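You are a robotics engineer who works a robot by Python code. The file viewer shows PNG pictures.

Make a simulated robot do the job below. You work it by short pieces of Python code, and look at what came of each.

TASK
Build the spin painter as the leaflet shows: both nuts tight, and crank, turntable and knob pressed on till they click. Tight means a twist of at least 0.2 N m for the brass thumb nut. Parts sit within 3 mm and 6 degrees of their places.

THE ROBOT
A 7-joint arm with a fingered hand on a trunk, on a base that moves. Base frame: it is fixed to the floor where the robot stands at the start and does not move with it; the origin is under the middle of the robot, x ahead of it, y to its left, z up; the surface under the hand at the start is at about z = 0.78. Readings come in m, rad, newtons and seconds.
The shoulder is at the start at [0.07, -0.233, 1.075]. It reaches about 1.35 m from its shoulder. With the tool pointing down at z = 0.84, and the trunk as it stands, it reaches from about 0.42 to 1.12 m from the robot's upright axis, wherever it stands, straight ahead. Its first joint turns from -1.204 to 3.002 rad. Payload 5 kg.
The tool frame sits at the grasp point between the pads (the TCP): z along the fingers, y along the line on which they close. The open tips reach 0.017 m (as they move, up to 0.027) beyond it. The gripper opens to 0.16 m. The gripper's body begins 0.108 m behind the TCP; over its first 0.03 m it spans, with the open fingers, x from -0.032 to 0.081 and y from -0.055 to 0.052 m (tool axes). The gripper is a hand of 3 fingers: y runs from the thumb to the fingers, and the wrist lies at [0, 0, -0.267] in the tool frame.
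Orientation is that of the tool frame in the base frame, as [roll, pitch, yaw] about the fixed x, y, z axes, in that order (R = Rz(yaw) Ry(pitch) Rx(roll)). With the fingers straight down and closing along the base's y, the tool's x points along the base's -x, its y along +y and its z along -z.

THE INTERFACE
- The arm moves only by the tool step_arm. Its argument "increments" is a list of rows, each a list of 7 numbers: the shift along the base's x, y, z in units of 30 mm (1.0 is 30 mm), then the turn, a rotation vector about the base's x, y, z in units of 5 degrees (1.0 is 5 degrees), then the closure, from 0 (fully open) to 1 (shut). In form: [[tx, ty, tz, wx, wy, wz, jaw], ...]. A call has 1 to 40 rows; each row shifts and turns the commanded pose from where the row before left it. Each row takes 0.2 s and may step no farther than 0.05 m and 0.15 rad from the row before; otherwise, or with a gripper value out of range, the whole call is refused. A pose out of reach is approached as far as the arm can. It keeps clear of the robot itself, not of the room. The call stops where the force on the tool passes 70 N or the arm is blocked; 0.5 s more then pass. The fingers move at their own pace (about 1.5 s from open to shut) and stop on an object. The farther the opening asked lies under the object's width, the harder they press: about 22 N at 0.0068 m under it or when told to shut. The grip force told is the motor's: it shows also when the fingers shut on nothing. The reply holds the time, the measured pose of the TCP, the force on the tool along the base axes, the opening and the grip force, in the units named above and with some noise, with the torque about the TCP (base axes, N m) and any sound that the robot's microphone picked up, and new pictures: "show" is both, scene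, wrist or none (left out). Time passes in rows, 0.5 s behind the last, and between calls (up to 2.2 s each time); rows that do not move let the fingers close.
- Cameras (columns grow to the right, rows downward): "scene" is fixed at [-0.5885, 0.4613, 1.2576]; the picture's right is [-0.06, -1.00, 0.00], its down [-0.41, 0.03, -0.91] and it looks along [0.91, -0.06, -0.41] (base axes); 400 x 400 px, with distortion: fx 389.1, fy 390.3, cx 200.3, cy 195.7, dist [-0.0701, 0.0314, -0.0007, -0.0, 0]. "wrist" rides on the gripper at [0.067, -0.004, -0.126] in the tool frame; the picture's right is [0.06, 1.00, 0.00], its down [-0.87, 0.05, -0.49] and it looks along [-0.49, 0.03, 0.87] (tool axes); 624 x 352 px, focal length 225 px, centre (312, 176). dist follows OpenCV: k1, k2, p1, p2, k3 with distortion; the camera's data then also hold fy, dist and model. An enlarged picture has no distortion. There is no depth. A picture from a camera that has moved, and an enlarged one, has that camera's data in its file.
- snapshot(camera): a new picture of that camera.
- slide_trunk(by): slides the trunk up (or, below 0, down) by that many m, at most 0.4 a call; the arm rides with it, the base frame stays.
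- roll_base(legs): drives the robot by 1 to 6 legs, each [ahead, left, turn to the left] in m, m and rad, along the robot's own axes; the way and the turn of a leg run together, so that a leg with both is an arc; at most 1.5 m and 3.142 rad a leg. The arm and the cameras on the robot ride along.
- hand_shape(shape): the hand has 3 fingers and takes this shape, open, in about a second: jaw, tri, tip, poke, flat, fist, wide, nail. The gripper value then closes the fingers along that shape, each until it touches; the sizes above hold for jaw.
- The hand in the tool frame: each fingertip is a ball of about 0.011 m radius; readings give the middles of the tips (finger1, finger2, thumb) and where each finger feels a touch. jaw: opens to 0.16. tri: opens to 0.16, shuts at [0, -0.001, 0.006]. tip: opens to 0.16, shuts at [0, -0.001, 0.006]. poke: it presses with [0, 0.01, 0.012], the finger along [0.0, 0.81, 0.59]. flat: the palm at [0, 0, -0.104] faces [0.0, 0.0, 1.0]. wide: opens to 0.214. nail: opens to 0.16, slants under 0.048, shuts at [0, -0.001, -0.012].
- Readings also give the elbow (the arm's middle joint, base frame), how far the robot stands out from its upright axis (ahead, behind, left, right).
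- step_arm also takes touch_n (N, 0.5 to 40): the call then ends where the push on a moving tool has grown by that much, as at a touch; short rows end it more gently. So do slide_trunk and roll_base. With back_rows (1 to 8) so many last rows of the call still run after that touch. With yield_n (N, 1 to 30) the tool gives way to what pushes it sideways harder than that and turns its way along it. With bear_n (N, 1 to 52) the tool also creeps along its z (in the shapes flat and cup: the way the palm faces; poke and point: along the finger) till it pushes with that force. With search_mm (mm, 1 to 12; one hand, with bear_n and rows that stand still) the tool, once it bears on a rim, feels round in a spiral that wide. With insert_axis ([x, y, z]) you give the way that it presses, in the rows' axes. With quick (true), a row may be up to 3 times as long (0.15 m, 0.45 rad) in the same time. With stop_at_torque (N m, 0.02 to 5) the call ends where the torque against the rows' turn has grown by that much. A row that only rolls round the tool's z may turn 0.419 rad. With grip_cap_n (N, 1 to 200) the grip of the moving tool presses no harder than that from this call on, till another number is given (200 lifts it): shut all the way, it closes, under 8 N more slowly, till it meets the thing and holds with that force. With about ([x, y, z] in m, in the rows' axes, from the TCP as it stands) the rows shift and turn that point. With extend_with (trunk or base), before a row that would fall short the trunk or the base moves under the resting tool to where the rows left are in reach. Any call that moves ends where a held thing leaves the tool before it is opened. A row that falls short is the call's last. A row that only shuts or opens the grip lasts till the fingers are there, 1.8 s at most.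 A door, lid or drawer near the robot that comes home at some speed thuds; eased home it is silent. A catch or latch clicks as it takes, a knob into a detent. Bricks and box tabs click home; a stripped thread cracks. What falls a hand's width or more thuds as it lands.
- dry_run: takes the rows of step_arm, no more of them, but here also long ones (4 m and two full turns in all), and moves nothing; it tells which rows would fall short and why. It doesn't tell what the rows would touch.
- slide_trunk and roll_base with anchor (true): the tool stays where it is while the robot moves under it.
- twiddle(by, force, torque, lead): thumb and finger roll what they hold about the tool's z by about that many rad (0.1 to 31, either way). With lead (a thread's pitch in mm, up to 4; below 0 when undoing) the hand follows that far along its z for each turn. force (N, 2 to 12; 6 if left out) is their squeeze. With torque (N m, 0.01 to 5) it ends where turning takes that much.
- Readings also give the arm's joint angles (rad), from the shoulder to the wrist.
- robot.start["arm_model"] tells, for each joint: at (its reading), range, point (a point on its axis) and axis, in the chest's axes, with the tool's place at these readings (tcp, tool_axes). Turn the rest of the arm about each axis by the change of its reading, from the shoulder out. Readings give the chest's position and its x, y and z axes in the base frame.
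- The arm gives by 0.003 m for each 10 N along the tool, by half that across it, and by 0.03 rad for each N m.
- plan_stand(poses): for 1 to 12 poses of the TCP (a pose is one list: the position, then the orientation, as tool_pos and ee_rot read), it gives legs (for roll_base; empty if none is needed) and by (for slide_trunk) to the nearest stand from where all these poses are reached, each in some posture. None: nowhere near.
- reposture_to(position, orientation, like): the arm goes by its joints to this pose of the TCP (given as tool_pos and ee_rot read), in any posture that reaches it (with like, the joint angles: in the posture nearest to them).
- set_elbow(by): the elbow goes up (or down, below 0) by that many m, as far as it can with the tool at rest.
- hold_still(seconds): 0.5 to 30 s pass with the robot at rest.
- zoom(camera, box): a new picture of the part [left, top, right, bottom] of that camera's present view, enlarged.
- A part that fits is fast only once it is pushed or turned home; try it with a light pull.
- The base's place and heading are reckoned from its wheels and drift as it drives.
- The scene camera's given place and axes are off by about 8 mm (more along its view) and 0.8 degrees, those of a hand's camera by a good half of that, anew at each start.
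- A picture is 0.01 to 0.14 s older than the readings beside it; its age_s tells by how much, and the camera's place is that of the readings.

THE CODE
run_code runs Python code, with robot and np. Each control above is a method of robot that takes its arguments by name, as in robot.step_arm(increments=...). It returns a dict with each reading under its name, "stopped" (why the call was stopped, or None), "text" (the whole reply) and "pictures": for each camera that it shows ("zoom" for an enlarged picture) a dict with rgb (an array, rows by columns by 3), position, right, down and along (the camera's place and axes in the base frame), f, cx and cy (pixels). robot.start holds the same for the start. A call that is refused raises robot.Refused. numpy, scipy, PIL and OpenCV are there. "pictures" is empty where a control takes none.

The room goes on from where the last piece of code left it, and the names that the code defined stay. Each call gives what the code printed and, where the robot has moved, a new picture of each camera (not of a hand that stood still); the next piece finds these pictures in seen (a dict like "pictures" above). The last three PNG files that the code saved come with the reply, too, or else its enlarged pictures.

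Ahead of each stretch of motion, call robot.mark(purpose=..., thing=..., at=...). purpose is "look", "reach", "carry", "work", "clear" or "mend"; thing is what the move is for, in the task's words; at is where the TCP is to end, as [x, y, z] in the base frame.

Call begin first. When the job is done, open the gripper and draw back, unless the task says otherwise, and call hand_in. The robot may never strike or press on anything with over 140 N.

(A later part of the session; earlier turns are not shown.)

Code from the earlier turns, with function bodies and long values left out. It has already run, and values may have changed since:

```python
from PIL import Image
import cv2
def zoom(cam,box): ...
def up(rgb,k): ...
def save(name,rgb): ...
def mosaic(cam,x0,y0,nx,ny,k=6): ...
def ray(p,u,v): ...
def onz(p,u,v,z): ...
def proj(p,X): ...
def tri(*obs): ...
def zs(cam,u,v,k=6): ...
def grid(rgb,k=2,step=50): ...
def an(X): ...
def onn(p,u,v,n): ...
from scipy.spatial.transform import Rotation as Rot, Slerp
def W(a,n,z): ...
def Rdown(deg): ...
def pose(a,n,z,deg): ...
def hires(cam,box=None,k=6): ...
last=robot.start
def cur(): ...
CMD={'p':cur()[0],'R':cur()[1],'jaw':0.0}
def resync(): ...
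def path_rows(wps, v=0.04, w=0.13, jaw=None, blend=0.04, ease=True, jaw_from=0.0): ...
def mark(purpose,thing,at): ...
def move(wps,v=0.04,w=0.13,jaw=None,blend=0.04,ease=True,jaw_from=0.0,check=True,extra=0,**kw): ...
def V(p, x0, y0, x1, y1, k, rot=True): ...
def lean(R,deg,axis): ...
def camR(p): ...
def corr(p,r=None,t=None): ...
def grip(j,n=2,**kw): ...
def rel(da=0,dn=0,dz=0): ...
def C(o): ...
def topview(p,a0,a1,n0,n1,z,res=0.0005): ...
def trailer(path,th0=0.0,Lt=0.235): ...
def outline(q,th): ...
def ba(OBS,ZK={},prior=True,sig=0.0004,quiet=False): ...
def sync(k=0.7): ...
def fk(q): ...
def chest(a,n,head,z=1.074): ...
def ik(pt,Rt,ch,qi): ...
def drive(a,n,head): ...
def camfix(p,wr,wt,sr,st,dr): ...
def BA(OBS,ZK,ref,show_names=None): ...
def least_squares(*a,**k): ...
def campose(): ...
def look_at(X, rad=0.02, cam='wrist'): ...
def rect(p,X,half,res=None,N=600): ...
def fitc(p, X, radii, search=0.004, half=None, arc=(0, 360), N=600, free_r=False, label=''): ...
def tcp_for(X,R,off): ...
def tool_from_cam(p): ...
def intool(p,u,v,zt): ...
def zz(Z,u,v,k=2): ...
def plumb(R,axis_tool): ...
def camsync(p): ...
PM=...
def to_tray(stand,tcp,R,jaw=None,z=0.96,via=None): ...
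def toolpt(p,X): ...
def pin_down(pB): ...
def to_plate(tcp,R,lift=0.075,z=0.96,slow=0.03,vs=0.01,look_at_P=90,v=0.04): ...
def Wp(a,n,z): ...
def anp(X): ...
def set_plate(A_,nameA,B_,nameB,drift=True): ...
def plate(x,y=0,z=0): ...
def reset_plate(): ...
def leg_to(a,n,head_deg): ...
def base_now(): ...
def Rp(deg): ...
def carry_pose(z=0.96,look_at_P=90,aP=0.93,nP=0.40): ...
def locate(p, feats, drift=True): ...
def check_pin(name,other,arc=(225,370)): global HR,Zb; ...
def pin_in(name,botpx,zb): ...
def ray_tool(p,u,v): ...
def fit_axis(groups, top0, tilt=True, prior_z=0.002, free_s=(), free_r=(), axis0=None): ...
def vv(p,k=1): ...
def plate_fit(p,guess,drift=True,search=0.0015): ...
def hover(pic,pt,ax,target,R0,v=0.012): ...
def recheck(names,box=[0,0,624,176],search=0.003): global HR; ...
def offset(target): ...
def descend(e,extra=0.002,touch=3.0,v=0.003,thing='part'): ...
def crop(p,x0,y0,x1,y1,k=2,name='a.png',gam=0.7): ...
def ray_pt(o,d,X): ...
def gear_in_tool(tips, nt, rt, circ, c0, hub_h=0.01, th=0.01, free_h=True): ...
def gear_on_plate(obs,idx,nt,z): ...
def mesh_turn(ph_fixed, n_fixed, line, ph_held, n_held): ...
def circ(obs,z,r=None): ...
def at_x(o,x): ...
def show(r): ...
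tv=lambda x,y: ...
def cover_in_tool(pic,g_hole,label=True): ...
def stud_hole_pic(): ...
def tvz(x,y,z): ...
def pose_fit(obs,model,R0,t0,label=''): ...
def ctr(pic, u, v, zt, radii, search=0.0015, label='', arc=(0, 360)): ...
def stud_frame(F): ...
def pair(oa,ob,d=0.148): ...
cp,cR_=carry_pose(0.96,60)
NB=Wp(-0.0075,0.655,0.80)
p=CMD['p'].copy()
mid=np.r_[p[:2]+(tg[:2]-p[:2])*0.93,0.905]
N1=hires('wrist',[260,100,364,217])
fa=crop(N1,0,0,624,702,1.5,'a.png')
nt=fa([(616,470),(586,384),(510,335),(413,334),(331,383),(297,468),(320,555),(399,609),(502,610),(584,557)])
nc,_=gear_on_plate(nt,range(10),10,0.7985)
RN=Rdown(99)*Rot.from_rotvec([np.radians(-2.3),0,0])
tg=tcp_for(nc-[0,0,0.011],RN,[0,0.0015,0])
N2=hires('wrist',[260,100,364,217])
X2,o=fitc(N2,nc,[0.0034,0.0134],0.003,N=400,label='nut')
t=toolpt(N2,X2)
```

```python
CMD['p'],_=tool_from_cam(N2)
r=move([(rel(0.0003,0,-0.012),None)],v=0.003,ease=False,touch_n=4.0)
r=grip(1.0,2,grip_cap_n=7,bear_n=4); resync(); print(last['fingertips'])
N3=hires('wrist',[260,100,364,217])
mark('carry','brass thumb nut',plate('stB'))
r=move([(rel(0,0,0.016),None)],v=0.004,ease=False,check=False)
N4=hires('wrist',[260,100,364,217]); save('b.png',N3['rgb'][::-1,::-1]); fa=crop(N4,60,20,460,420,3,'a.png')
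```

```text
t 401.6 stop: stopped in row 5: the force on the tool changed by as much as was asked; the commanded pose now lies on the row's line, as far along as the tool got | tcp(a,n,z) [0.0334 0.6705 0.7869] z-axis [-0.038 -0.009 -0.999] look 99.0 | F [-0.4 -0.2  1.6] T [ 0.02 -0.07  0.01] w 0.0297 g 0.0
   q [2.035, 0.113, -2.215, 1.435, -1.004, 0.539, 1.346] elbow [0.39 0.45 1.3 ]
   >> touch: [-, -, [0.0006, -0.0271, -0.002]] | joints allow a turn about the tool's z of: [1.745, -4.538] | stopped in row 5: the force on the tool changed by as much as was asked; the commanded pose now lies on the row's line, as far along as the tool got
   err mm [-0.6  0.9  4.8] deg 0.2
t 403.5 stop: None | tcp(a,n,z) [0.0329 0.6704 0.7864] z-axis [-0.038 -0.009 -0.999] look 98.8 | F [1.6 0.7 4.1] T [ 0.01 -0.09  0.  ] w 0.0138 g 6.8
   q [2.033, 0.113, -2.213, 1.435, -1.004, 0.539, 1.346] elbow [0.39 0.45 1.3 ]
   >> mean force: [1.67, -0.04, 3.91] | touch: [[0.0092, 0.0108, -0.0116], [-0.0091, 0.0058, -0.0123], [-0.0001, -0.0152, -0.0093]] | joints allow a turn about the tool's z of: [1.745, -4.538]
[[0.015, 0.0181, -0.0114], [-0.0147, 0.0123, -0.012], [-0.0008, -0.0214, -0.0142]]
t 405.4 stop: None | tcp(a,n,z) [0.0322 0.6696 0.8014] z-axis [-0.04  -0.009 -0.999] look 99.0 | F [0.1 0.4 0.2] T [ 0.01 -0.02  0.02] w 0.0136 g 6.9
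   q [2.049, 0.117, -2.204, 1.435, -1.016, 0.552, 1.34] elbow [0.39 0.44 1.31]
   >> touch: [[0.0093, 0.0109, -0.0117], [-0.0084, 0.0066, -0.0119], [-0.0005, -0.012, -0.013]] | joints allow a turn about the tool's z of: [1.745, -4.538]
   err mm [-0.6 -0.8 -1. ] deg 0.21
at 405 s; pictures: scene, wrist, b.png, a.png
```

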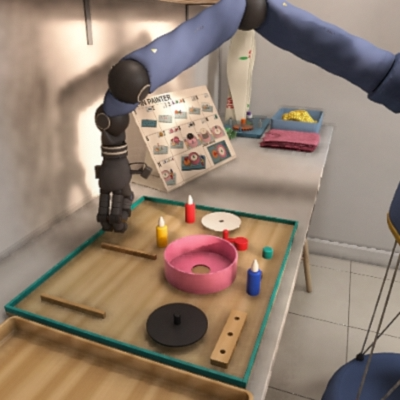

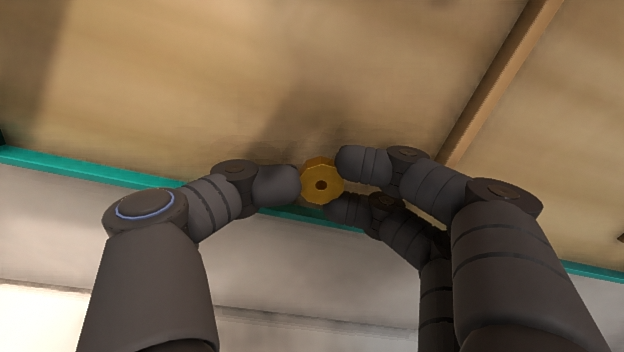

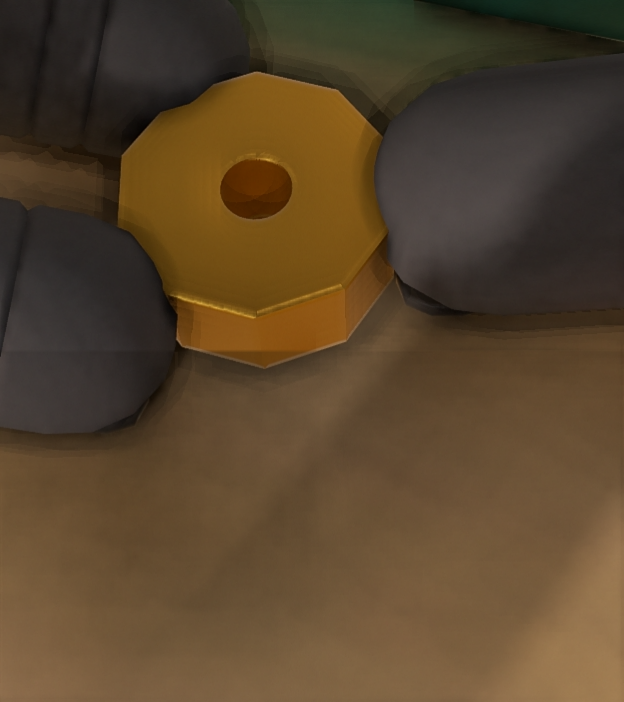

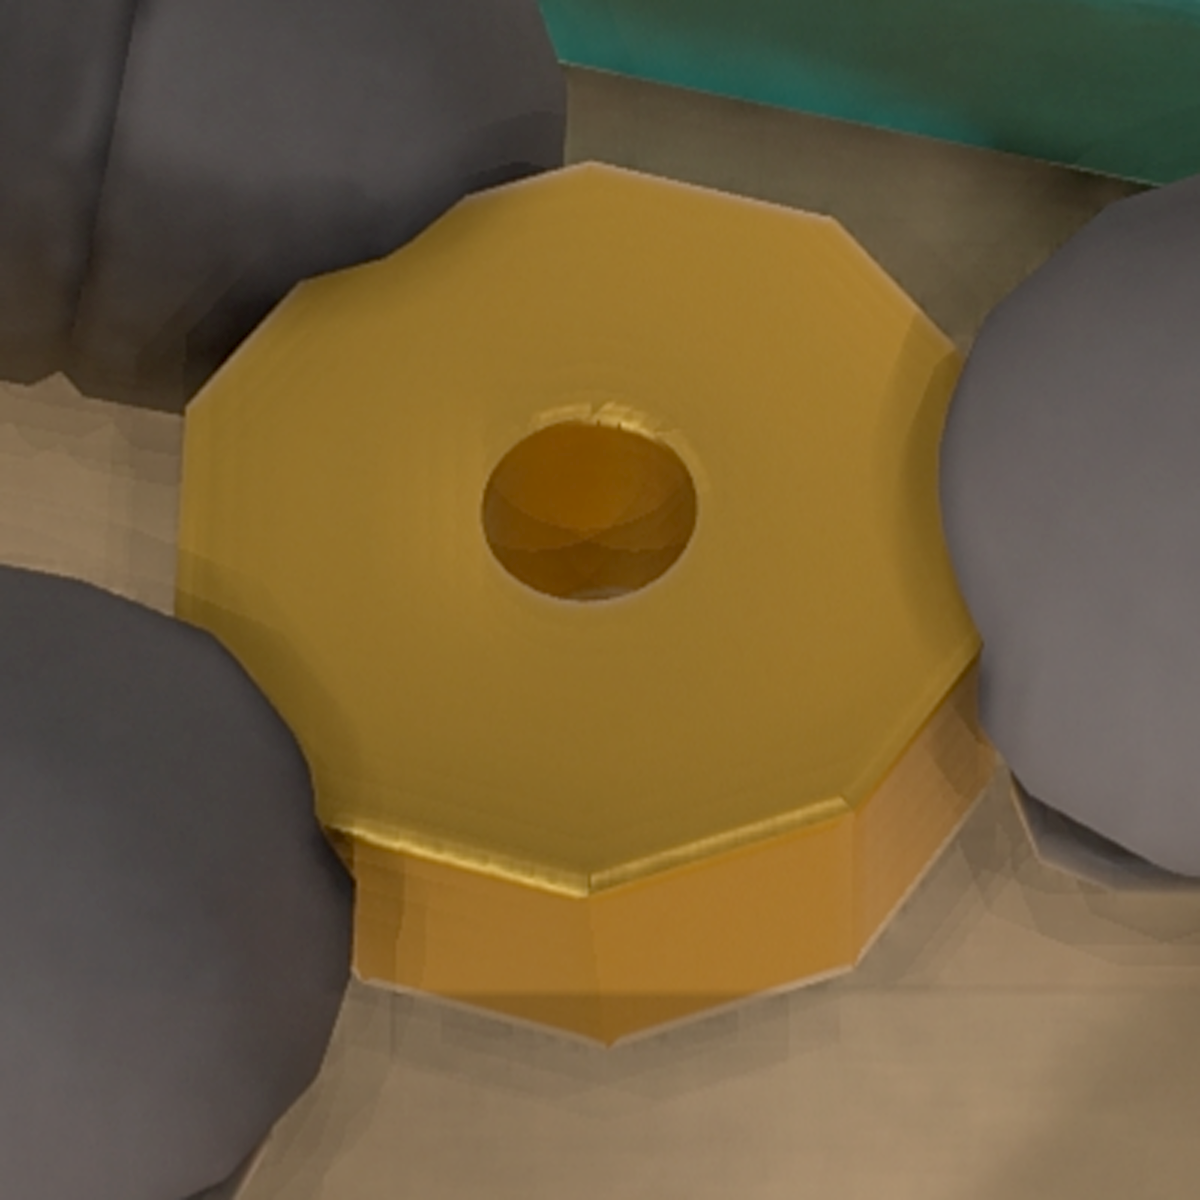

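```python
def nut_fit(fa,tops,bots,hole,c0=(-0.002,0.001,-0.012)):
    return gear_in_tool([(i,0,fa([p])[0]) for i,p in tops.items()]+[(i,0.011,fa([p])[0]) for i,p in bots.items()],10,0.0138,[(0.0034,0,fa(hole))],np.array(c0),th=0.011)
nct,nax,nph=nut_fit(fa,{0:(590,162),-2:(186,408),-5:(588,897),-6:(852,812),-9:(833,216)},{-4:(356,975),-5:(608,1049),-6:(857,966)},[(481,512),(698,508),(590,418),(588,603)])
nb=nct+nax*0.011; print('bottom',nb.round(4))
reset_plate(); RNB=plumb(Rp(30),nax); tg=tcp_for(plate('stB',0,0.022),RNB,nb)
mark('carry','brass thumb nut',plate('stB'))
r=to_plate(tg,RNB,lift=0.085,slow=0,look_at_P=65,v=0.035)
B1=hires('wrist',[52,0,468,235]); save('a.png',cv2.resize(B1['rgb'][::-1,::-1],None,fx=0.55,fy=0.55,interpolation=cv2.INTER_AREA))
N5=hires('wrist',[260,100,364,217]); fa=crop(N5,60,20,460,560,2.2,'b.png')
```

```text
face mm [  1.2   2.1 -14.3] +- [0.6 0.1 1. ] tilt [ 0.2 -1.7] +- [0.4 0.5] phase 175.5 rt,h,th [13.8 10.  10.6] rms 0.52
bottom [ 0.0012  0.0018 -0.0033]
t 408.9 stop: None | tcp(a,n,z) [0.3128 0.4254 0.9602] z-axis [ 0.002  0.005 -1.   ] look 92.7 | F [-1.   0.2  0. ] T [-0.02 -0.01 -0.02] w 0.0131 g 7.1
   q [2.48, 0.667, -2.131, 2.241, -1.189, 0.564, 1.604] elbow [0.71 0.28 1.42]
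   >> touch: [[0.0084, 0.0112, -0.0115], [-0.0095, 0.0069, -0.0124], [-0.0003, -0.0118, -0.0132]] | joints allow a turn about the tool's z of: [1.396, -4.538]
   err mm [-0.   0.1  0.2] deg 0.36
t 411.2 stop: None | tcp(a,n,z) [0.8909 0.3472 0.9601] z-axis [ 0.001  0.001 -1.   ] look 61.8 | F [-0.1  1.1 -1.8] T [0.01 0.   0.  ] w 0.0131 g 7.2
   q [2.48, 0.663, -2.131, 2.241, -1.189, 0.565, 1.606] elbow [1.16 0.02 1.42]
   >> touch: [[0.0086, 0.0112, -0.0119], [-0.009, 0.0073, -0.0121], [-0.0002, -0.012, -0.0136]]
   base [ 0.5127 -0.1249] 68.8
t 415.1 stop: None | tcp(a,n,z) [1.1475 0.6535 0.8558] z-axis [-0.007  0.026 -1.   ] look 26.7 | F [-0.2  0.5 -1. ] T [-0.    0.03 -0.03] w 0.0131 g 7.1
   q [2.077, 0.463, -2.3, 1.246, -1.218, 0.569, 1.463] elbow [1.13 0.21 1.3 ]
   >> touch: [[0.0091, 0.0115, -0.0119], [-0.0091, 0.0068, -0.012], [0.0005, -0.012, -0.0137]] | joints allow a turn about the tool's z of: [1.571, -4.538]
   err mm [-0.3 -0.4 -0.4] deg 0.29
at 415 s; pictures: scene, wrist, a.png, b.png
```

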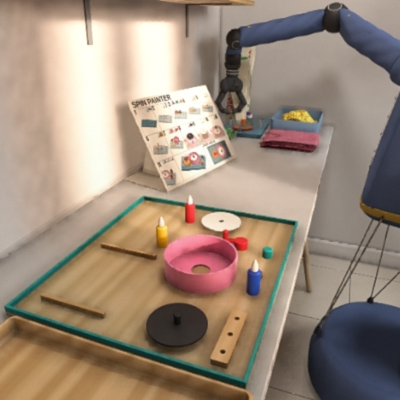

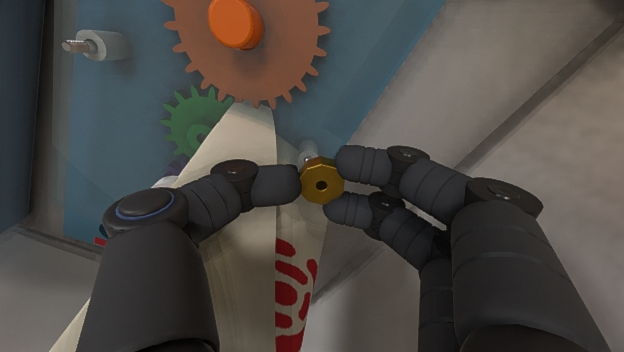

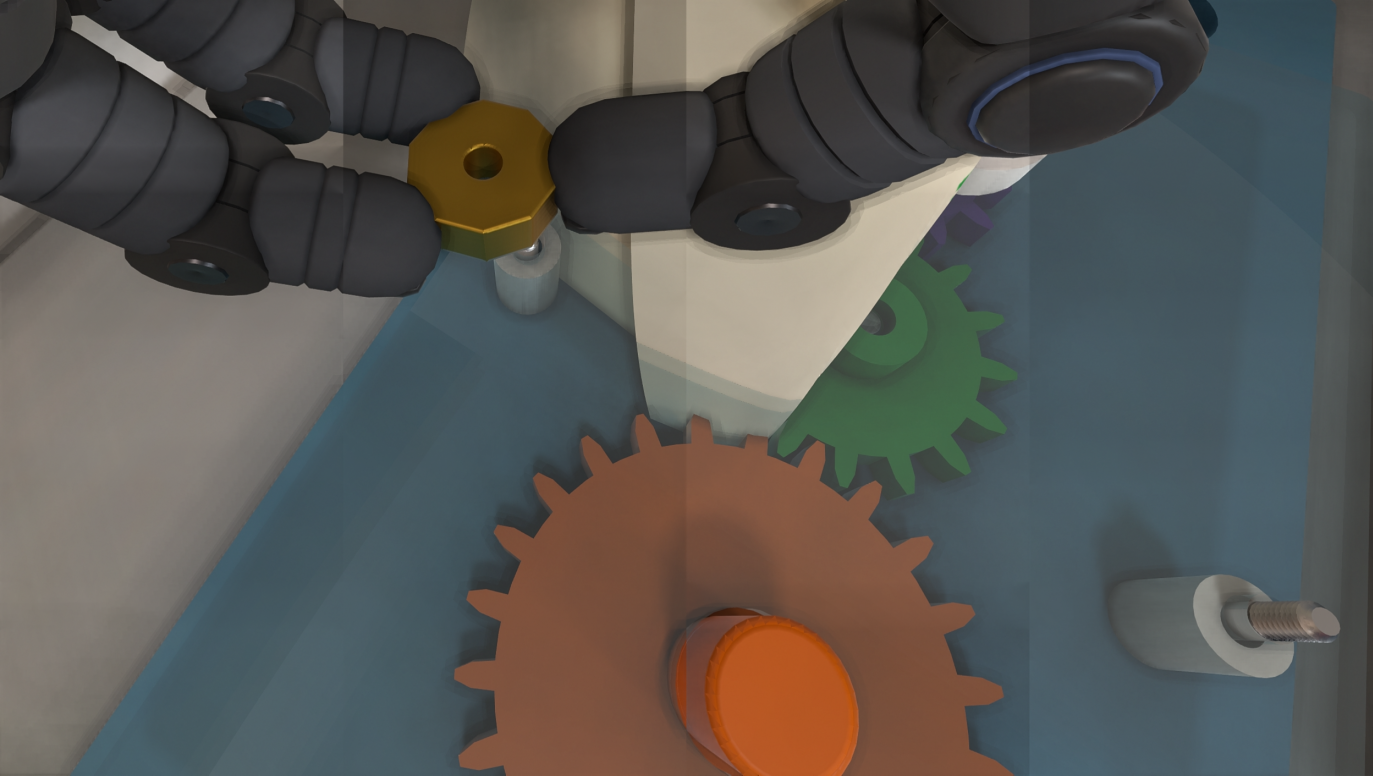

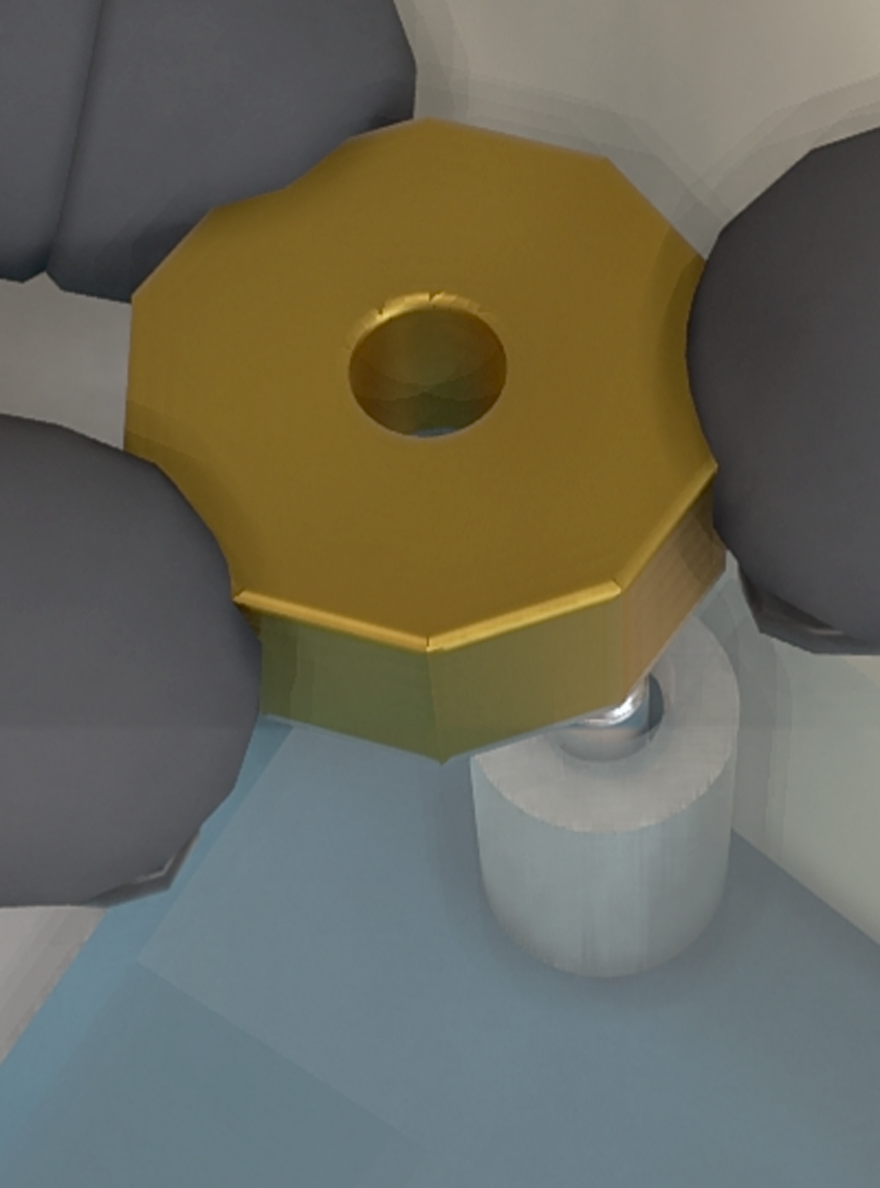

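```python
PM.update(stB=(0.055,0.074,0.037),spB=(0.055,0.074,0.0217),spF=(0.055,-0.074,0.0217))
f=vv(B1,0.55); F={}
F['stF'],o1=fitc(B1,onz(*C(f([(1327,626)])[0]),plate('stF')[2]),[0.002],0.0008,N=300,label='stF')
F['otop'],o2=fitc(B1,onz(*C(f([(788,697)])[0]),plate('otop')[2]),[0.0097],0.0015,N=300,label='otop')
F['spB']=circ(fa([(472,765),(505,800),(560,826),(610,832),(680,812),(725,765),(738,715),(725,655)]),plate('spB')[2],0.008)[0]
F['fB']=circ(fa([(490,900),(530,955),(600,977),(670,960),(720,900)]),plate('fB')[2],0.008)[0]
print(an(F['spB']),an(F['fB']))
save('a.png',np.hstack([o1,o2])); locate(B1,F); print('stud',an(plate('stB')))
fb=crop(N5,260,270,400,410,7,'b.png')
h,w=N5['rgb'].shape[:2]; im=np.array(Image.open('b.png'))
for z in (0.0217,0.0272,0.030):
    for t in np.linspace(0,2*np.pi,30):
        u,v=proj(corr(N5),plate(0.055+0.003*np.cos(t),0.074+0.003*np.sin(t),z))[0]; cv2.circle(im,(int((w-1-u-260+.5)*7),int((h-1-v-270+.5)*7)),2,(255,0,0),-1)
save('b.png',im)
```

```text
fit stF [1.1553 0.5021 0.8375] off mm [0.7 0.2] score 0.75 r x1.000
  fit otop [1.1007 0.5751 0.8465] off mm [-1.  -0.2] score 0.50 r x1.000
[1.1561 0.6505 0.8222] [1.1561 0.6503 0.8   ]
  plate s1 [1.1006 0.5761 0.8012] angle -0.08 res mm [0.57 0.73 0.34 0.17]
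stud [1.1557 0.65   0.8382]
at 415 s; pictures: a.png, b.png
```

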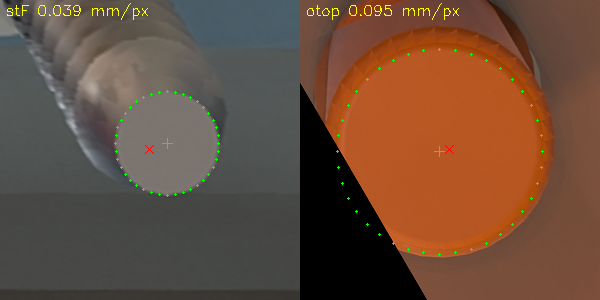

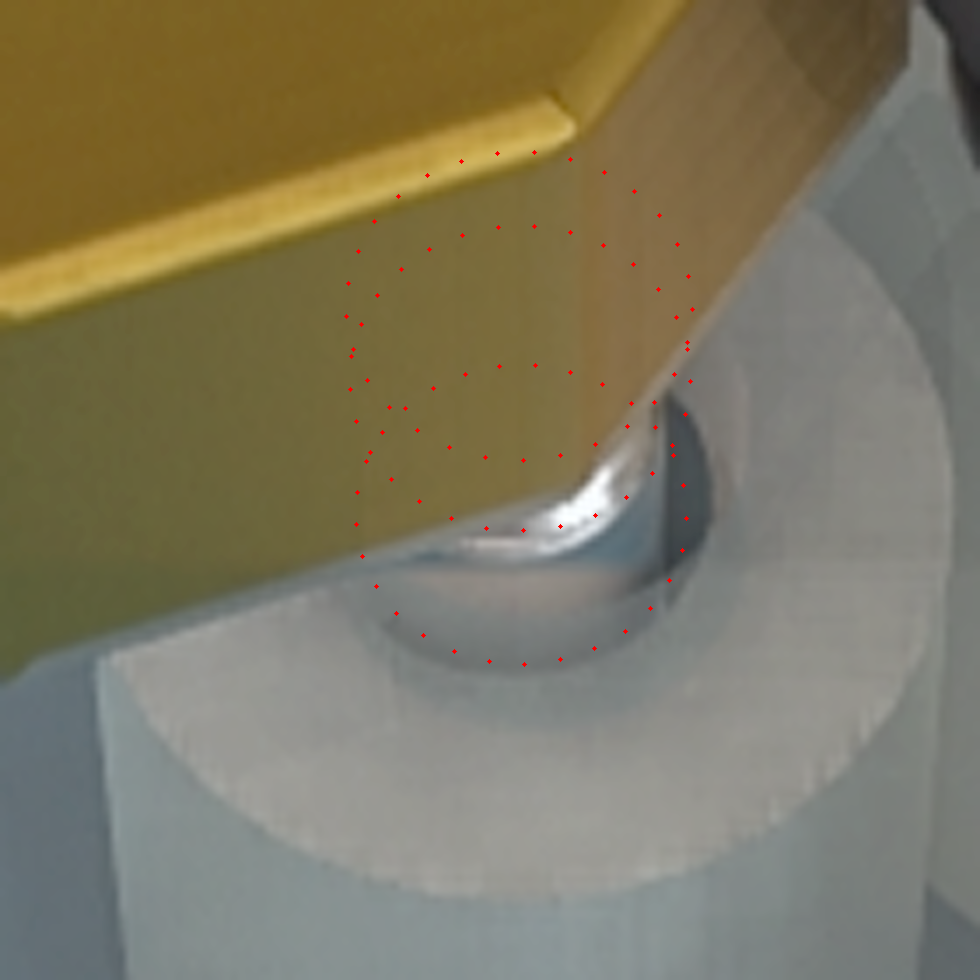

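```python
tc,Rc=tool_from_cam(B1); stud=plate('stB')+Rc.apply([0.0003,0.0004,0]); dfoot=stud-F['fB']; print(an(stud),an(dfoot))
nct,nax,nph=nut_fit(fa,{0:(430,118),-2:(132,296),-5:(428,652),-6:(620,594),-9:(607,157)},{-4:(258,715),-5:(442,764),-6:(625,704),-7:(727,565)},[(349,372),(507,368),(430,304),(428,437)],(0.001,0.002,-0.014))
nb=nct+nax*0.011
mark('carry','brass thumb nut',stud)
r=hover(B1,nb,nax,stud+[0,0,0.003],RNB,v=0.006)
HR=hires('wrist',[260,100,364,217]); fa=crop(HR,60,20,460,560,2.2,'b.png')
Zf=look_at(plate('stF'),0.006); X1,o1=fitc(Zf,plate('stF'),[0.002],0.003,N=300,label='stF')
Zo=look_at(plate('otop'),0.012); X2,o2=fitc(Zo,plate('otop'),[0.0097],0.003,N=300,label='otop'); save('a.png',np.hstack([o1,o2]))
```

```text
[1.1553 0.6502 0.8382] [-0.0008 -0.      0.0382]
face mm [  1.    2.3 -14.3] +- [0.6 0.1 1. ] tilt [ 0.5 -1.8] +- [0.4 0.5] phase 175.4 rt,h,th [13.7 10.  10.6] rms 0.44
t 416.7 stop: None | tcp(a,n,z) [1.1561 0.6489 0.8394] z-axis [-0.011  0.033 -0.999] look 27.1 | F [-0.3 -0.1 -0.9] T [-0.   -0.01 -0.02] w 0.013 g 6.4
   q [2.059, 0.483, -2.299, 1.255, -1.199, 0.548, 1.454] elbow [1.14 0.2  1.29]
   >> touch: [[0.0086, 0.0124, -0.0121], [-0.0093, 0.0084, -0.0118], [0.0001, -0.0101, -0.0137]] | joints allow a turn about the tool's z of: [1.571, -4.538]
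   err mm [-1.  -0.2  1.5] deg 0.44
  fit stF [1.1553 0.5024 0.8382] off mm [-0.2  0.4] score 0.70 r x1.000
  fit otop [1.1019 0.577  0.8472] off mm [1.3 0.9] score 0.33 r x1.000
at 417 s; pictures: scene, wrist, b.png, a.png
```

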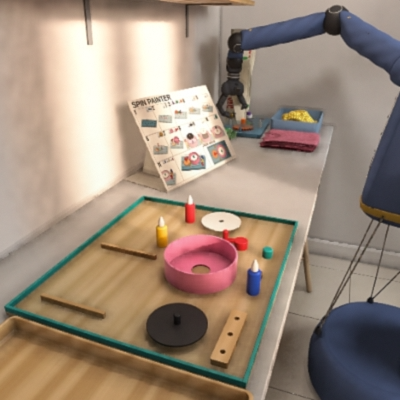

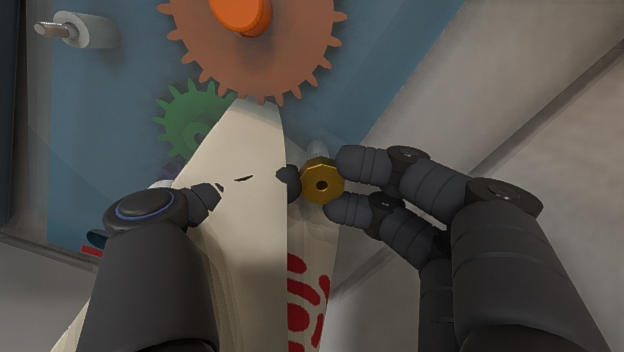

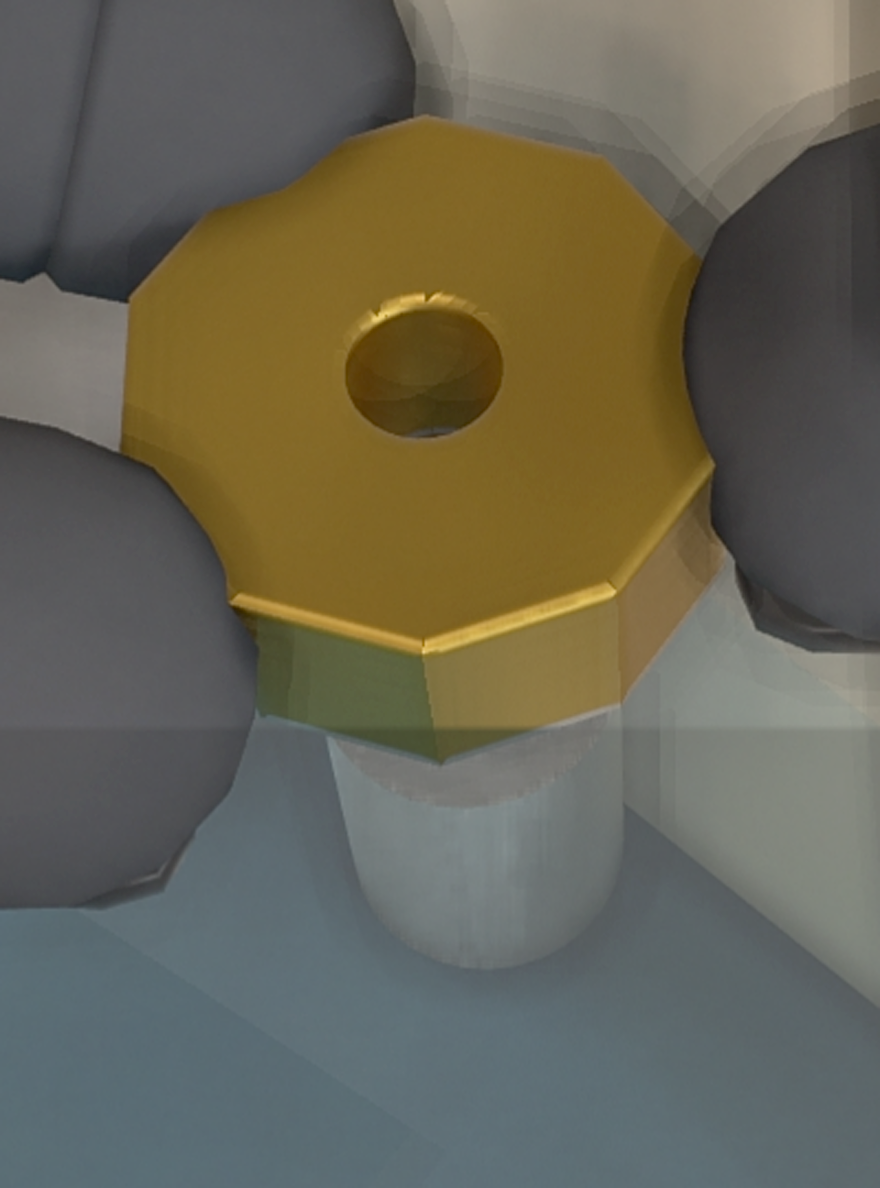

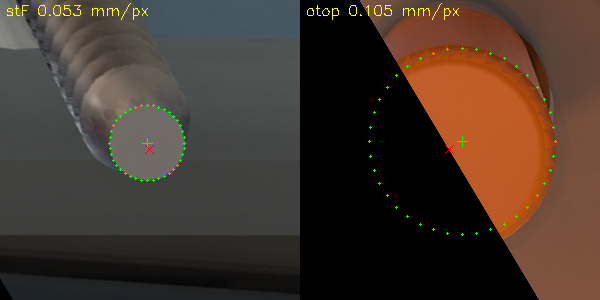

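```python
ft=circ(fa([(365,895),(410,948),(485,970),(560,950),(615,885)]),0.80,0.008)[0]; sp=circ(fa([(345,752),(400,792),(465,806),(540,790),(595,745)]),0.8222,0.008)[0]
print(an(ft),an(sp))
stud2=stud+((ft-F['fB'])+(sp-F['spB']))/2*[1,1,0]
e=offset(stud2)
r=descend(e,extra=0.005,touch=2.5,v=0.0015,thing='brass thumb nut')
HR2=hires('wrist',[260,100,364,217]); fa=crop(HR2,60,20,460,560,2.2,'b.png'); save('a.png',up(zs('scene',231,120,6)['rgb'],2))
```

```text
[1.1563 0.6505 0.8   ] [1.1567 0.6506 0.8222]
off mm [ 0.3  0.3 -4.2] lean deg [-0.3  0.2]
t 418.7 stop: stopped in row 7: the force on the tool changed by as much as was asked; the commanded pose now lies on the row's line, as far along as the tool got | tcp(a,n,z) [1.1576 0.6493 0.8318] z-axis [-0.011  0.033 -0.999] look 27.1 | F [-0.7  0.5 -0.4] T [ 0.02  0.02 -0.01] w 0.0128 g 6.9
   q [2.049, 0.485, -2.295, 1.255, -1.194, 0.541, 1.454] elbow [1.15 0.2  1.28]
   >> touch: [[0.0095, 0.0122, -0.0121], [-0.0092, 0.0081, -0.0124], [-0.0006, -0.0105, -0.0129]] | joints allow a turn about the tool's z of: [1.571, -4.538] | stopped in row 7: the force on the tool changed by as much as was asked; the commanded pose now lies on the row's line, as far along as the tool got
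   err mm [ 0.1 -0.   2. ] deg 0.09
   went down mm 7.2 of 4.2
at 419 s; pictures: scene, wrist, b.png, a.png
```

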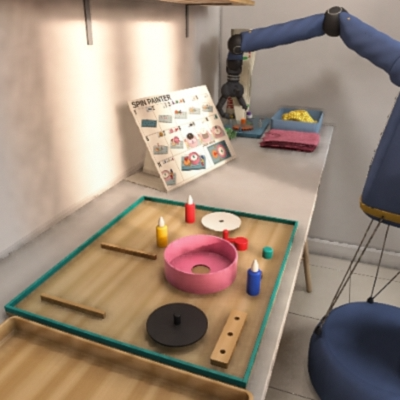

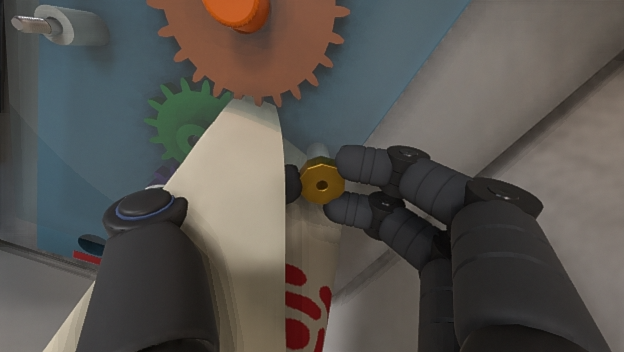

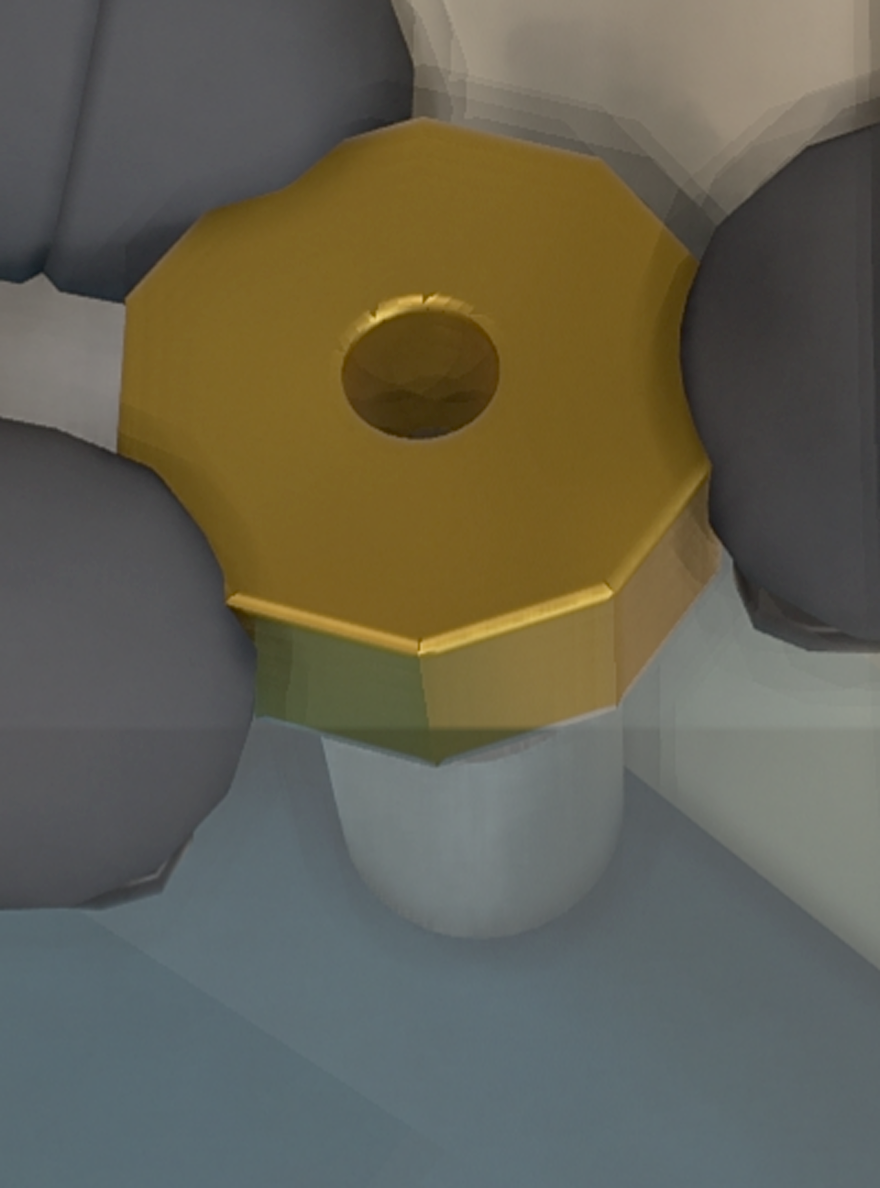

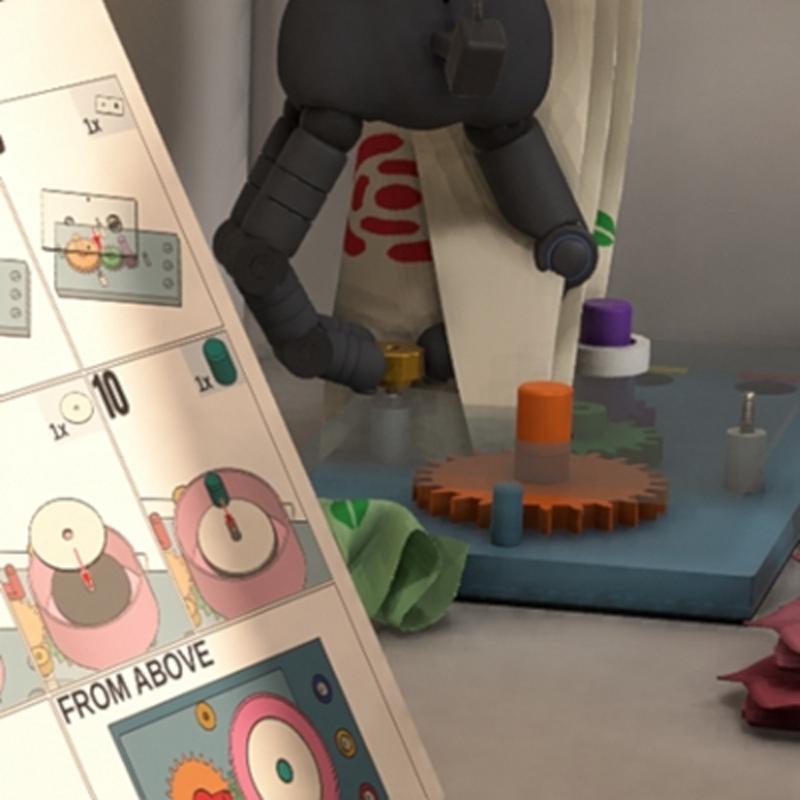

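```python
mark('work','brass thumb nut',cur()[0]-[0,0,0.007])
r=robot.twiddle(by=3.0,force=6,torque=0.1,lead=1.0); show(r); print(r['text']); resync(); CMD['jaw']=1-r['gripper_width']/0.16
HR3=hires('wrist',[260,100,364,217]); fa=crop(HR3,60,20,460,560,2.2,'b.png'); save('a.png',up(zs('scene',231,120,6)['rgb'],2))
```

```text
t 433.9 stop: None | tcp(a,n,z) [1.157  0.6494 0.8319] z-axis [-0.014  0.037 -0.999] look -24.9 | F [ 0.6 -0.4 -1. ] T [-0.03  0.02  0.02] w 0.0191 g 0.1
   q [1.88, 0.562, -1.915, 1.192, -1.461, 0.304, 2.244] elbow [1.18 0.2  1.21]
   >> mean force: [-0.72, 0.26, 0.13] | fingers rolled: 3.002 | strokes: 2
t: 433.9
tool_pos: [1.3221, 0.1111, 0.8319]
ee_rot: [3.114, -0.028, 2.28]
ft_force: [0.4, -0.6, -1.0]
mean force: [-0.72, 0.26, 0.13]
ft_torque: [-0.02, 0.03, 0.02]
gripper_width: 0.0191
grasp_force: 0.1
shape: nail
fingertips: [[0.0148, 0.0193, -0.0127], [-0.0155, 0.0191, -0.0118], [0.0007, -0.0243, -0.0131]]
joint angles: [1.88, 0.562, -1.915, 1.192, -1.461, 0.304, 2.244]
elbow: [1.1525, -0.3054, 1.2102]
trunk travel left (down, up): [-0.461, 0.479]
robot x, y, heading: [0.4143, -0.326, 0.773]
stands out: [1.037, 0.28, 0.28, 0.603]
chest position: [0.4223, -0.3227, 1.0703]
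chest axes: [[0.7167, 0.6973, -0.0054], [-0.6973, 0.7167, 0.0039], [0.0067, 0.001, 1.0]]
fingers rolled: 3.002
strokes: 2
at 434 s; pictures: scene, wrist, b.png, a.png
```

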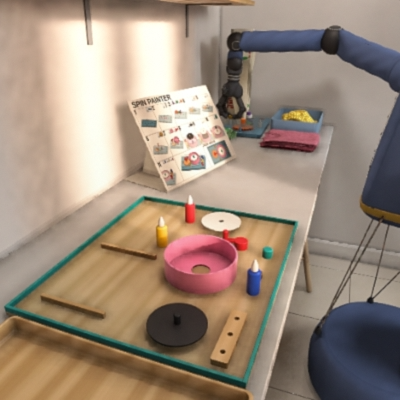

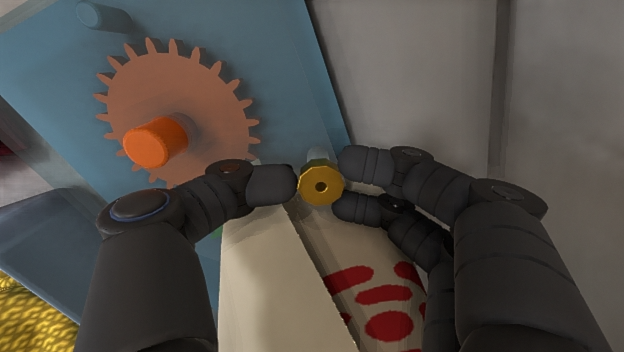

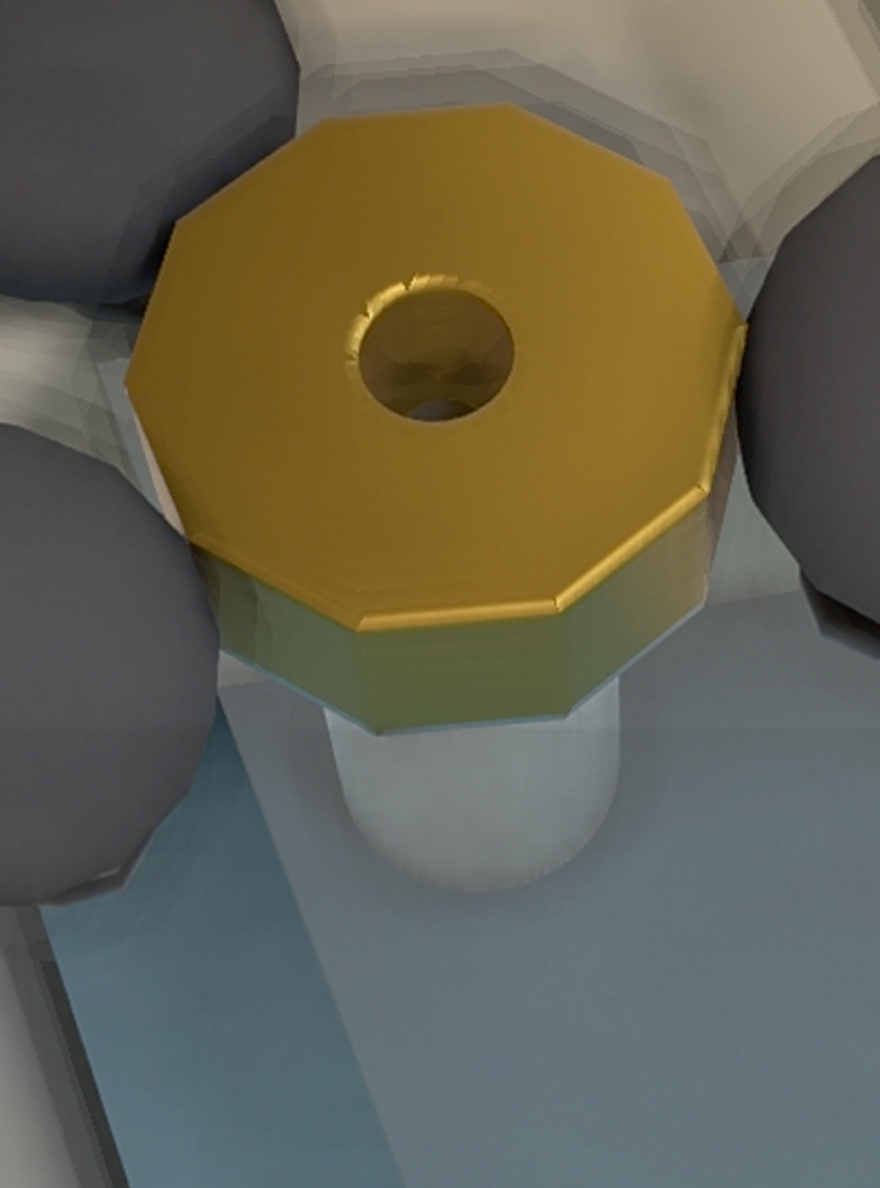

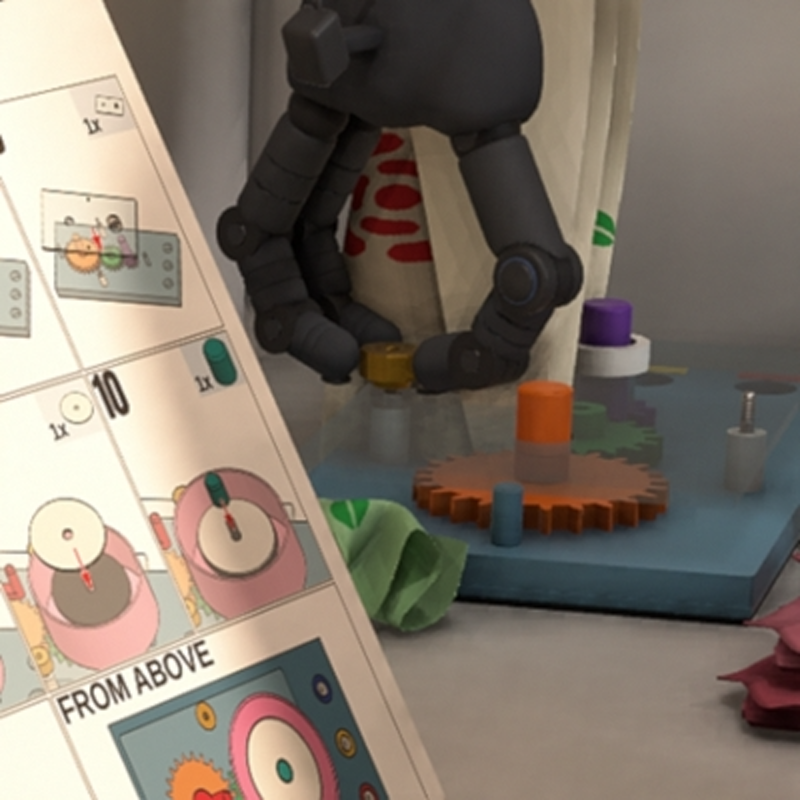

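```python
sA=zs('scene',231,120,6)['rgb']
r=robot.twiddle(by=12.6,force=6,torque=0.1,lead=1.0); show(r); resync(); CMD['jaw']=1-r['gripper_width']/0.16
HR4=hires('wrist',[260,100,364,217]); fa=crop(HR4,60,20,460,560,2.2,'b.png')
sB=zs('scene',231,120,6)['rgb']; save('a.png',np.hstack([up(s[150:250,150:240],6) for s in (sA,sB)]))
```

```text
t 482.4 stop: None | tcp(a,n,z) [1.1555 0.6508 0.8286] z-axis [-0.011  0.031 -0.999] look -27.1 | F [-0.3  0.1  0.3] T [ 0.   -0.01  0.  ] w 0.0238 g 0.0
   q [1.876, 0.553, -1.916, 1.182, -1.466, 0.304, 2.278] elbow [1.17 0.21 1.21]
   >> mean force: [0.46, -0.05, 0.12] | touch: [-, -, [0.0016, -0.0132, -0.0133]] | fingers rolled: 12.601 | strokes: 5
at 482 s; pictures: scene, wrist, b.png, a.png
```

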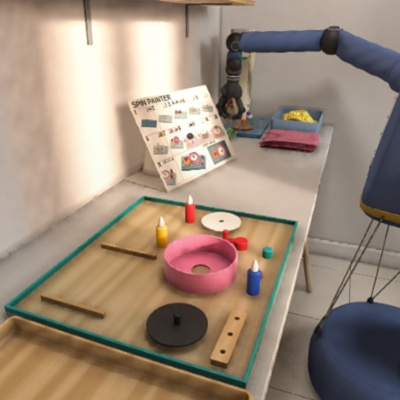

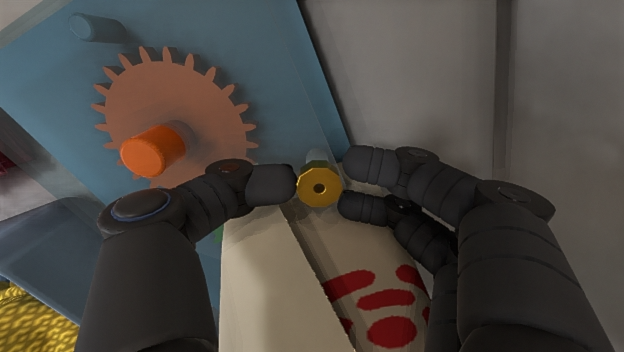

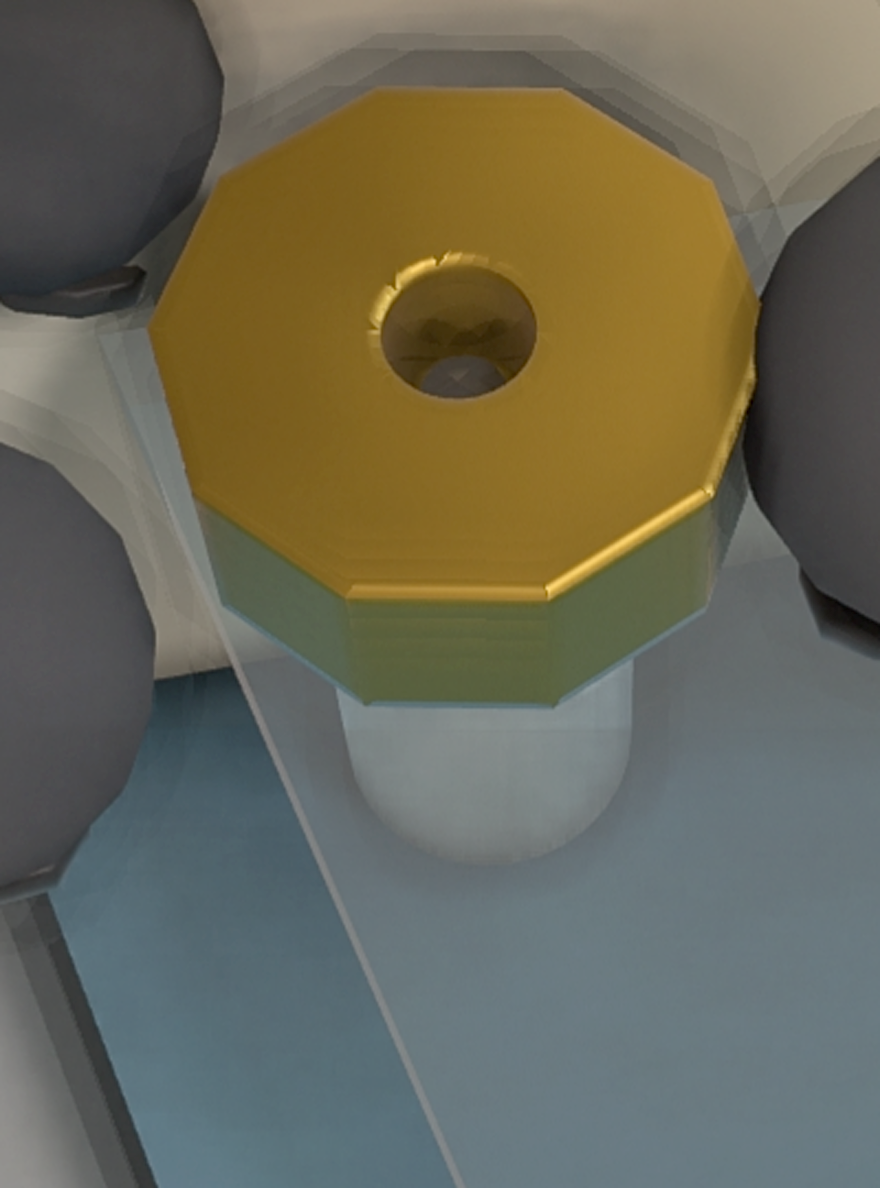

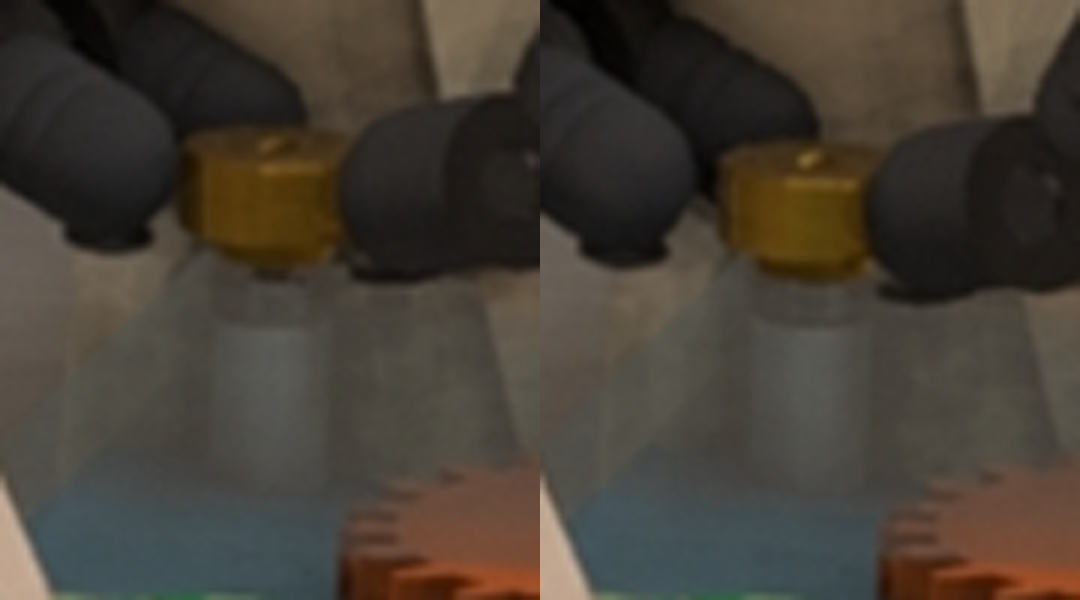

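```python
r=robot.twiddle(by=14.0,force=8,torque=0.3,lead=0.3); show(r); resync(); CMD['jaw']=1-r['gripper_width']/0.16
HR5=hires('wrist',[260,100,364,217]); fa=crop(HR5,60,20,460,560,2.2,'b.png')
sC=zs('scene',231,120,6)['rgb']; save('a.png',np.hstack([up(s[150:250,150:240],6) for s in (sB,sC)])); save('c.png',np.hstack([up(s,1.6) for s in (sB,sC)]))
```

```text
t 548.6 stop: None | tcp(a,n,z) [1.1546 0.6485 0.8285] z-axis [ 0.005  0.027 -1.   ] look -51.7 | F [-0.  -0.1  0.8] T [ 0.01  0.03 -0.05] w 0.0185 g 0.0
   q [1.885, 0.55, -1.934, 1.192, -1.461, 0.302, 2.717] elbow [1.17 0.21 1.21]
   >> mean force: [-0.1, 0.31, -0.16] | fingers rolled: 9.774 | strokes: 9
at 549 s; pictures: scene, wrist, b.png, a.png, c.png
```

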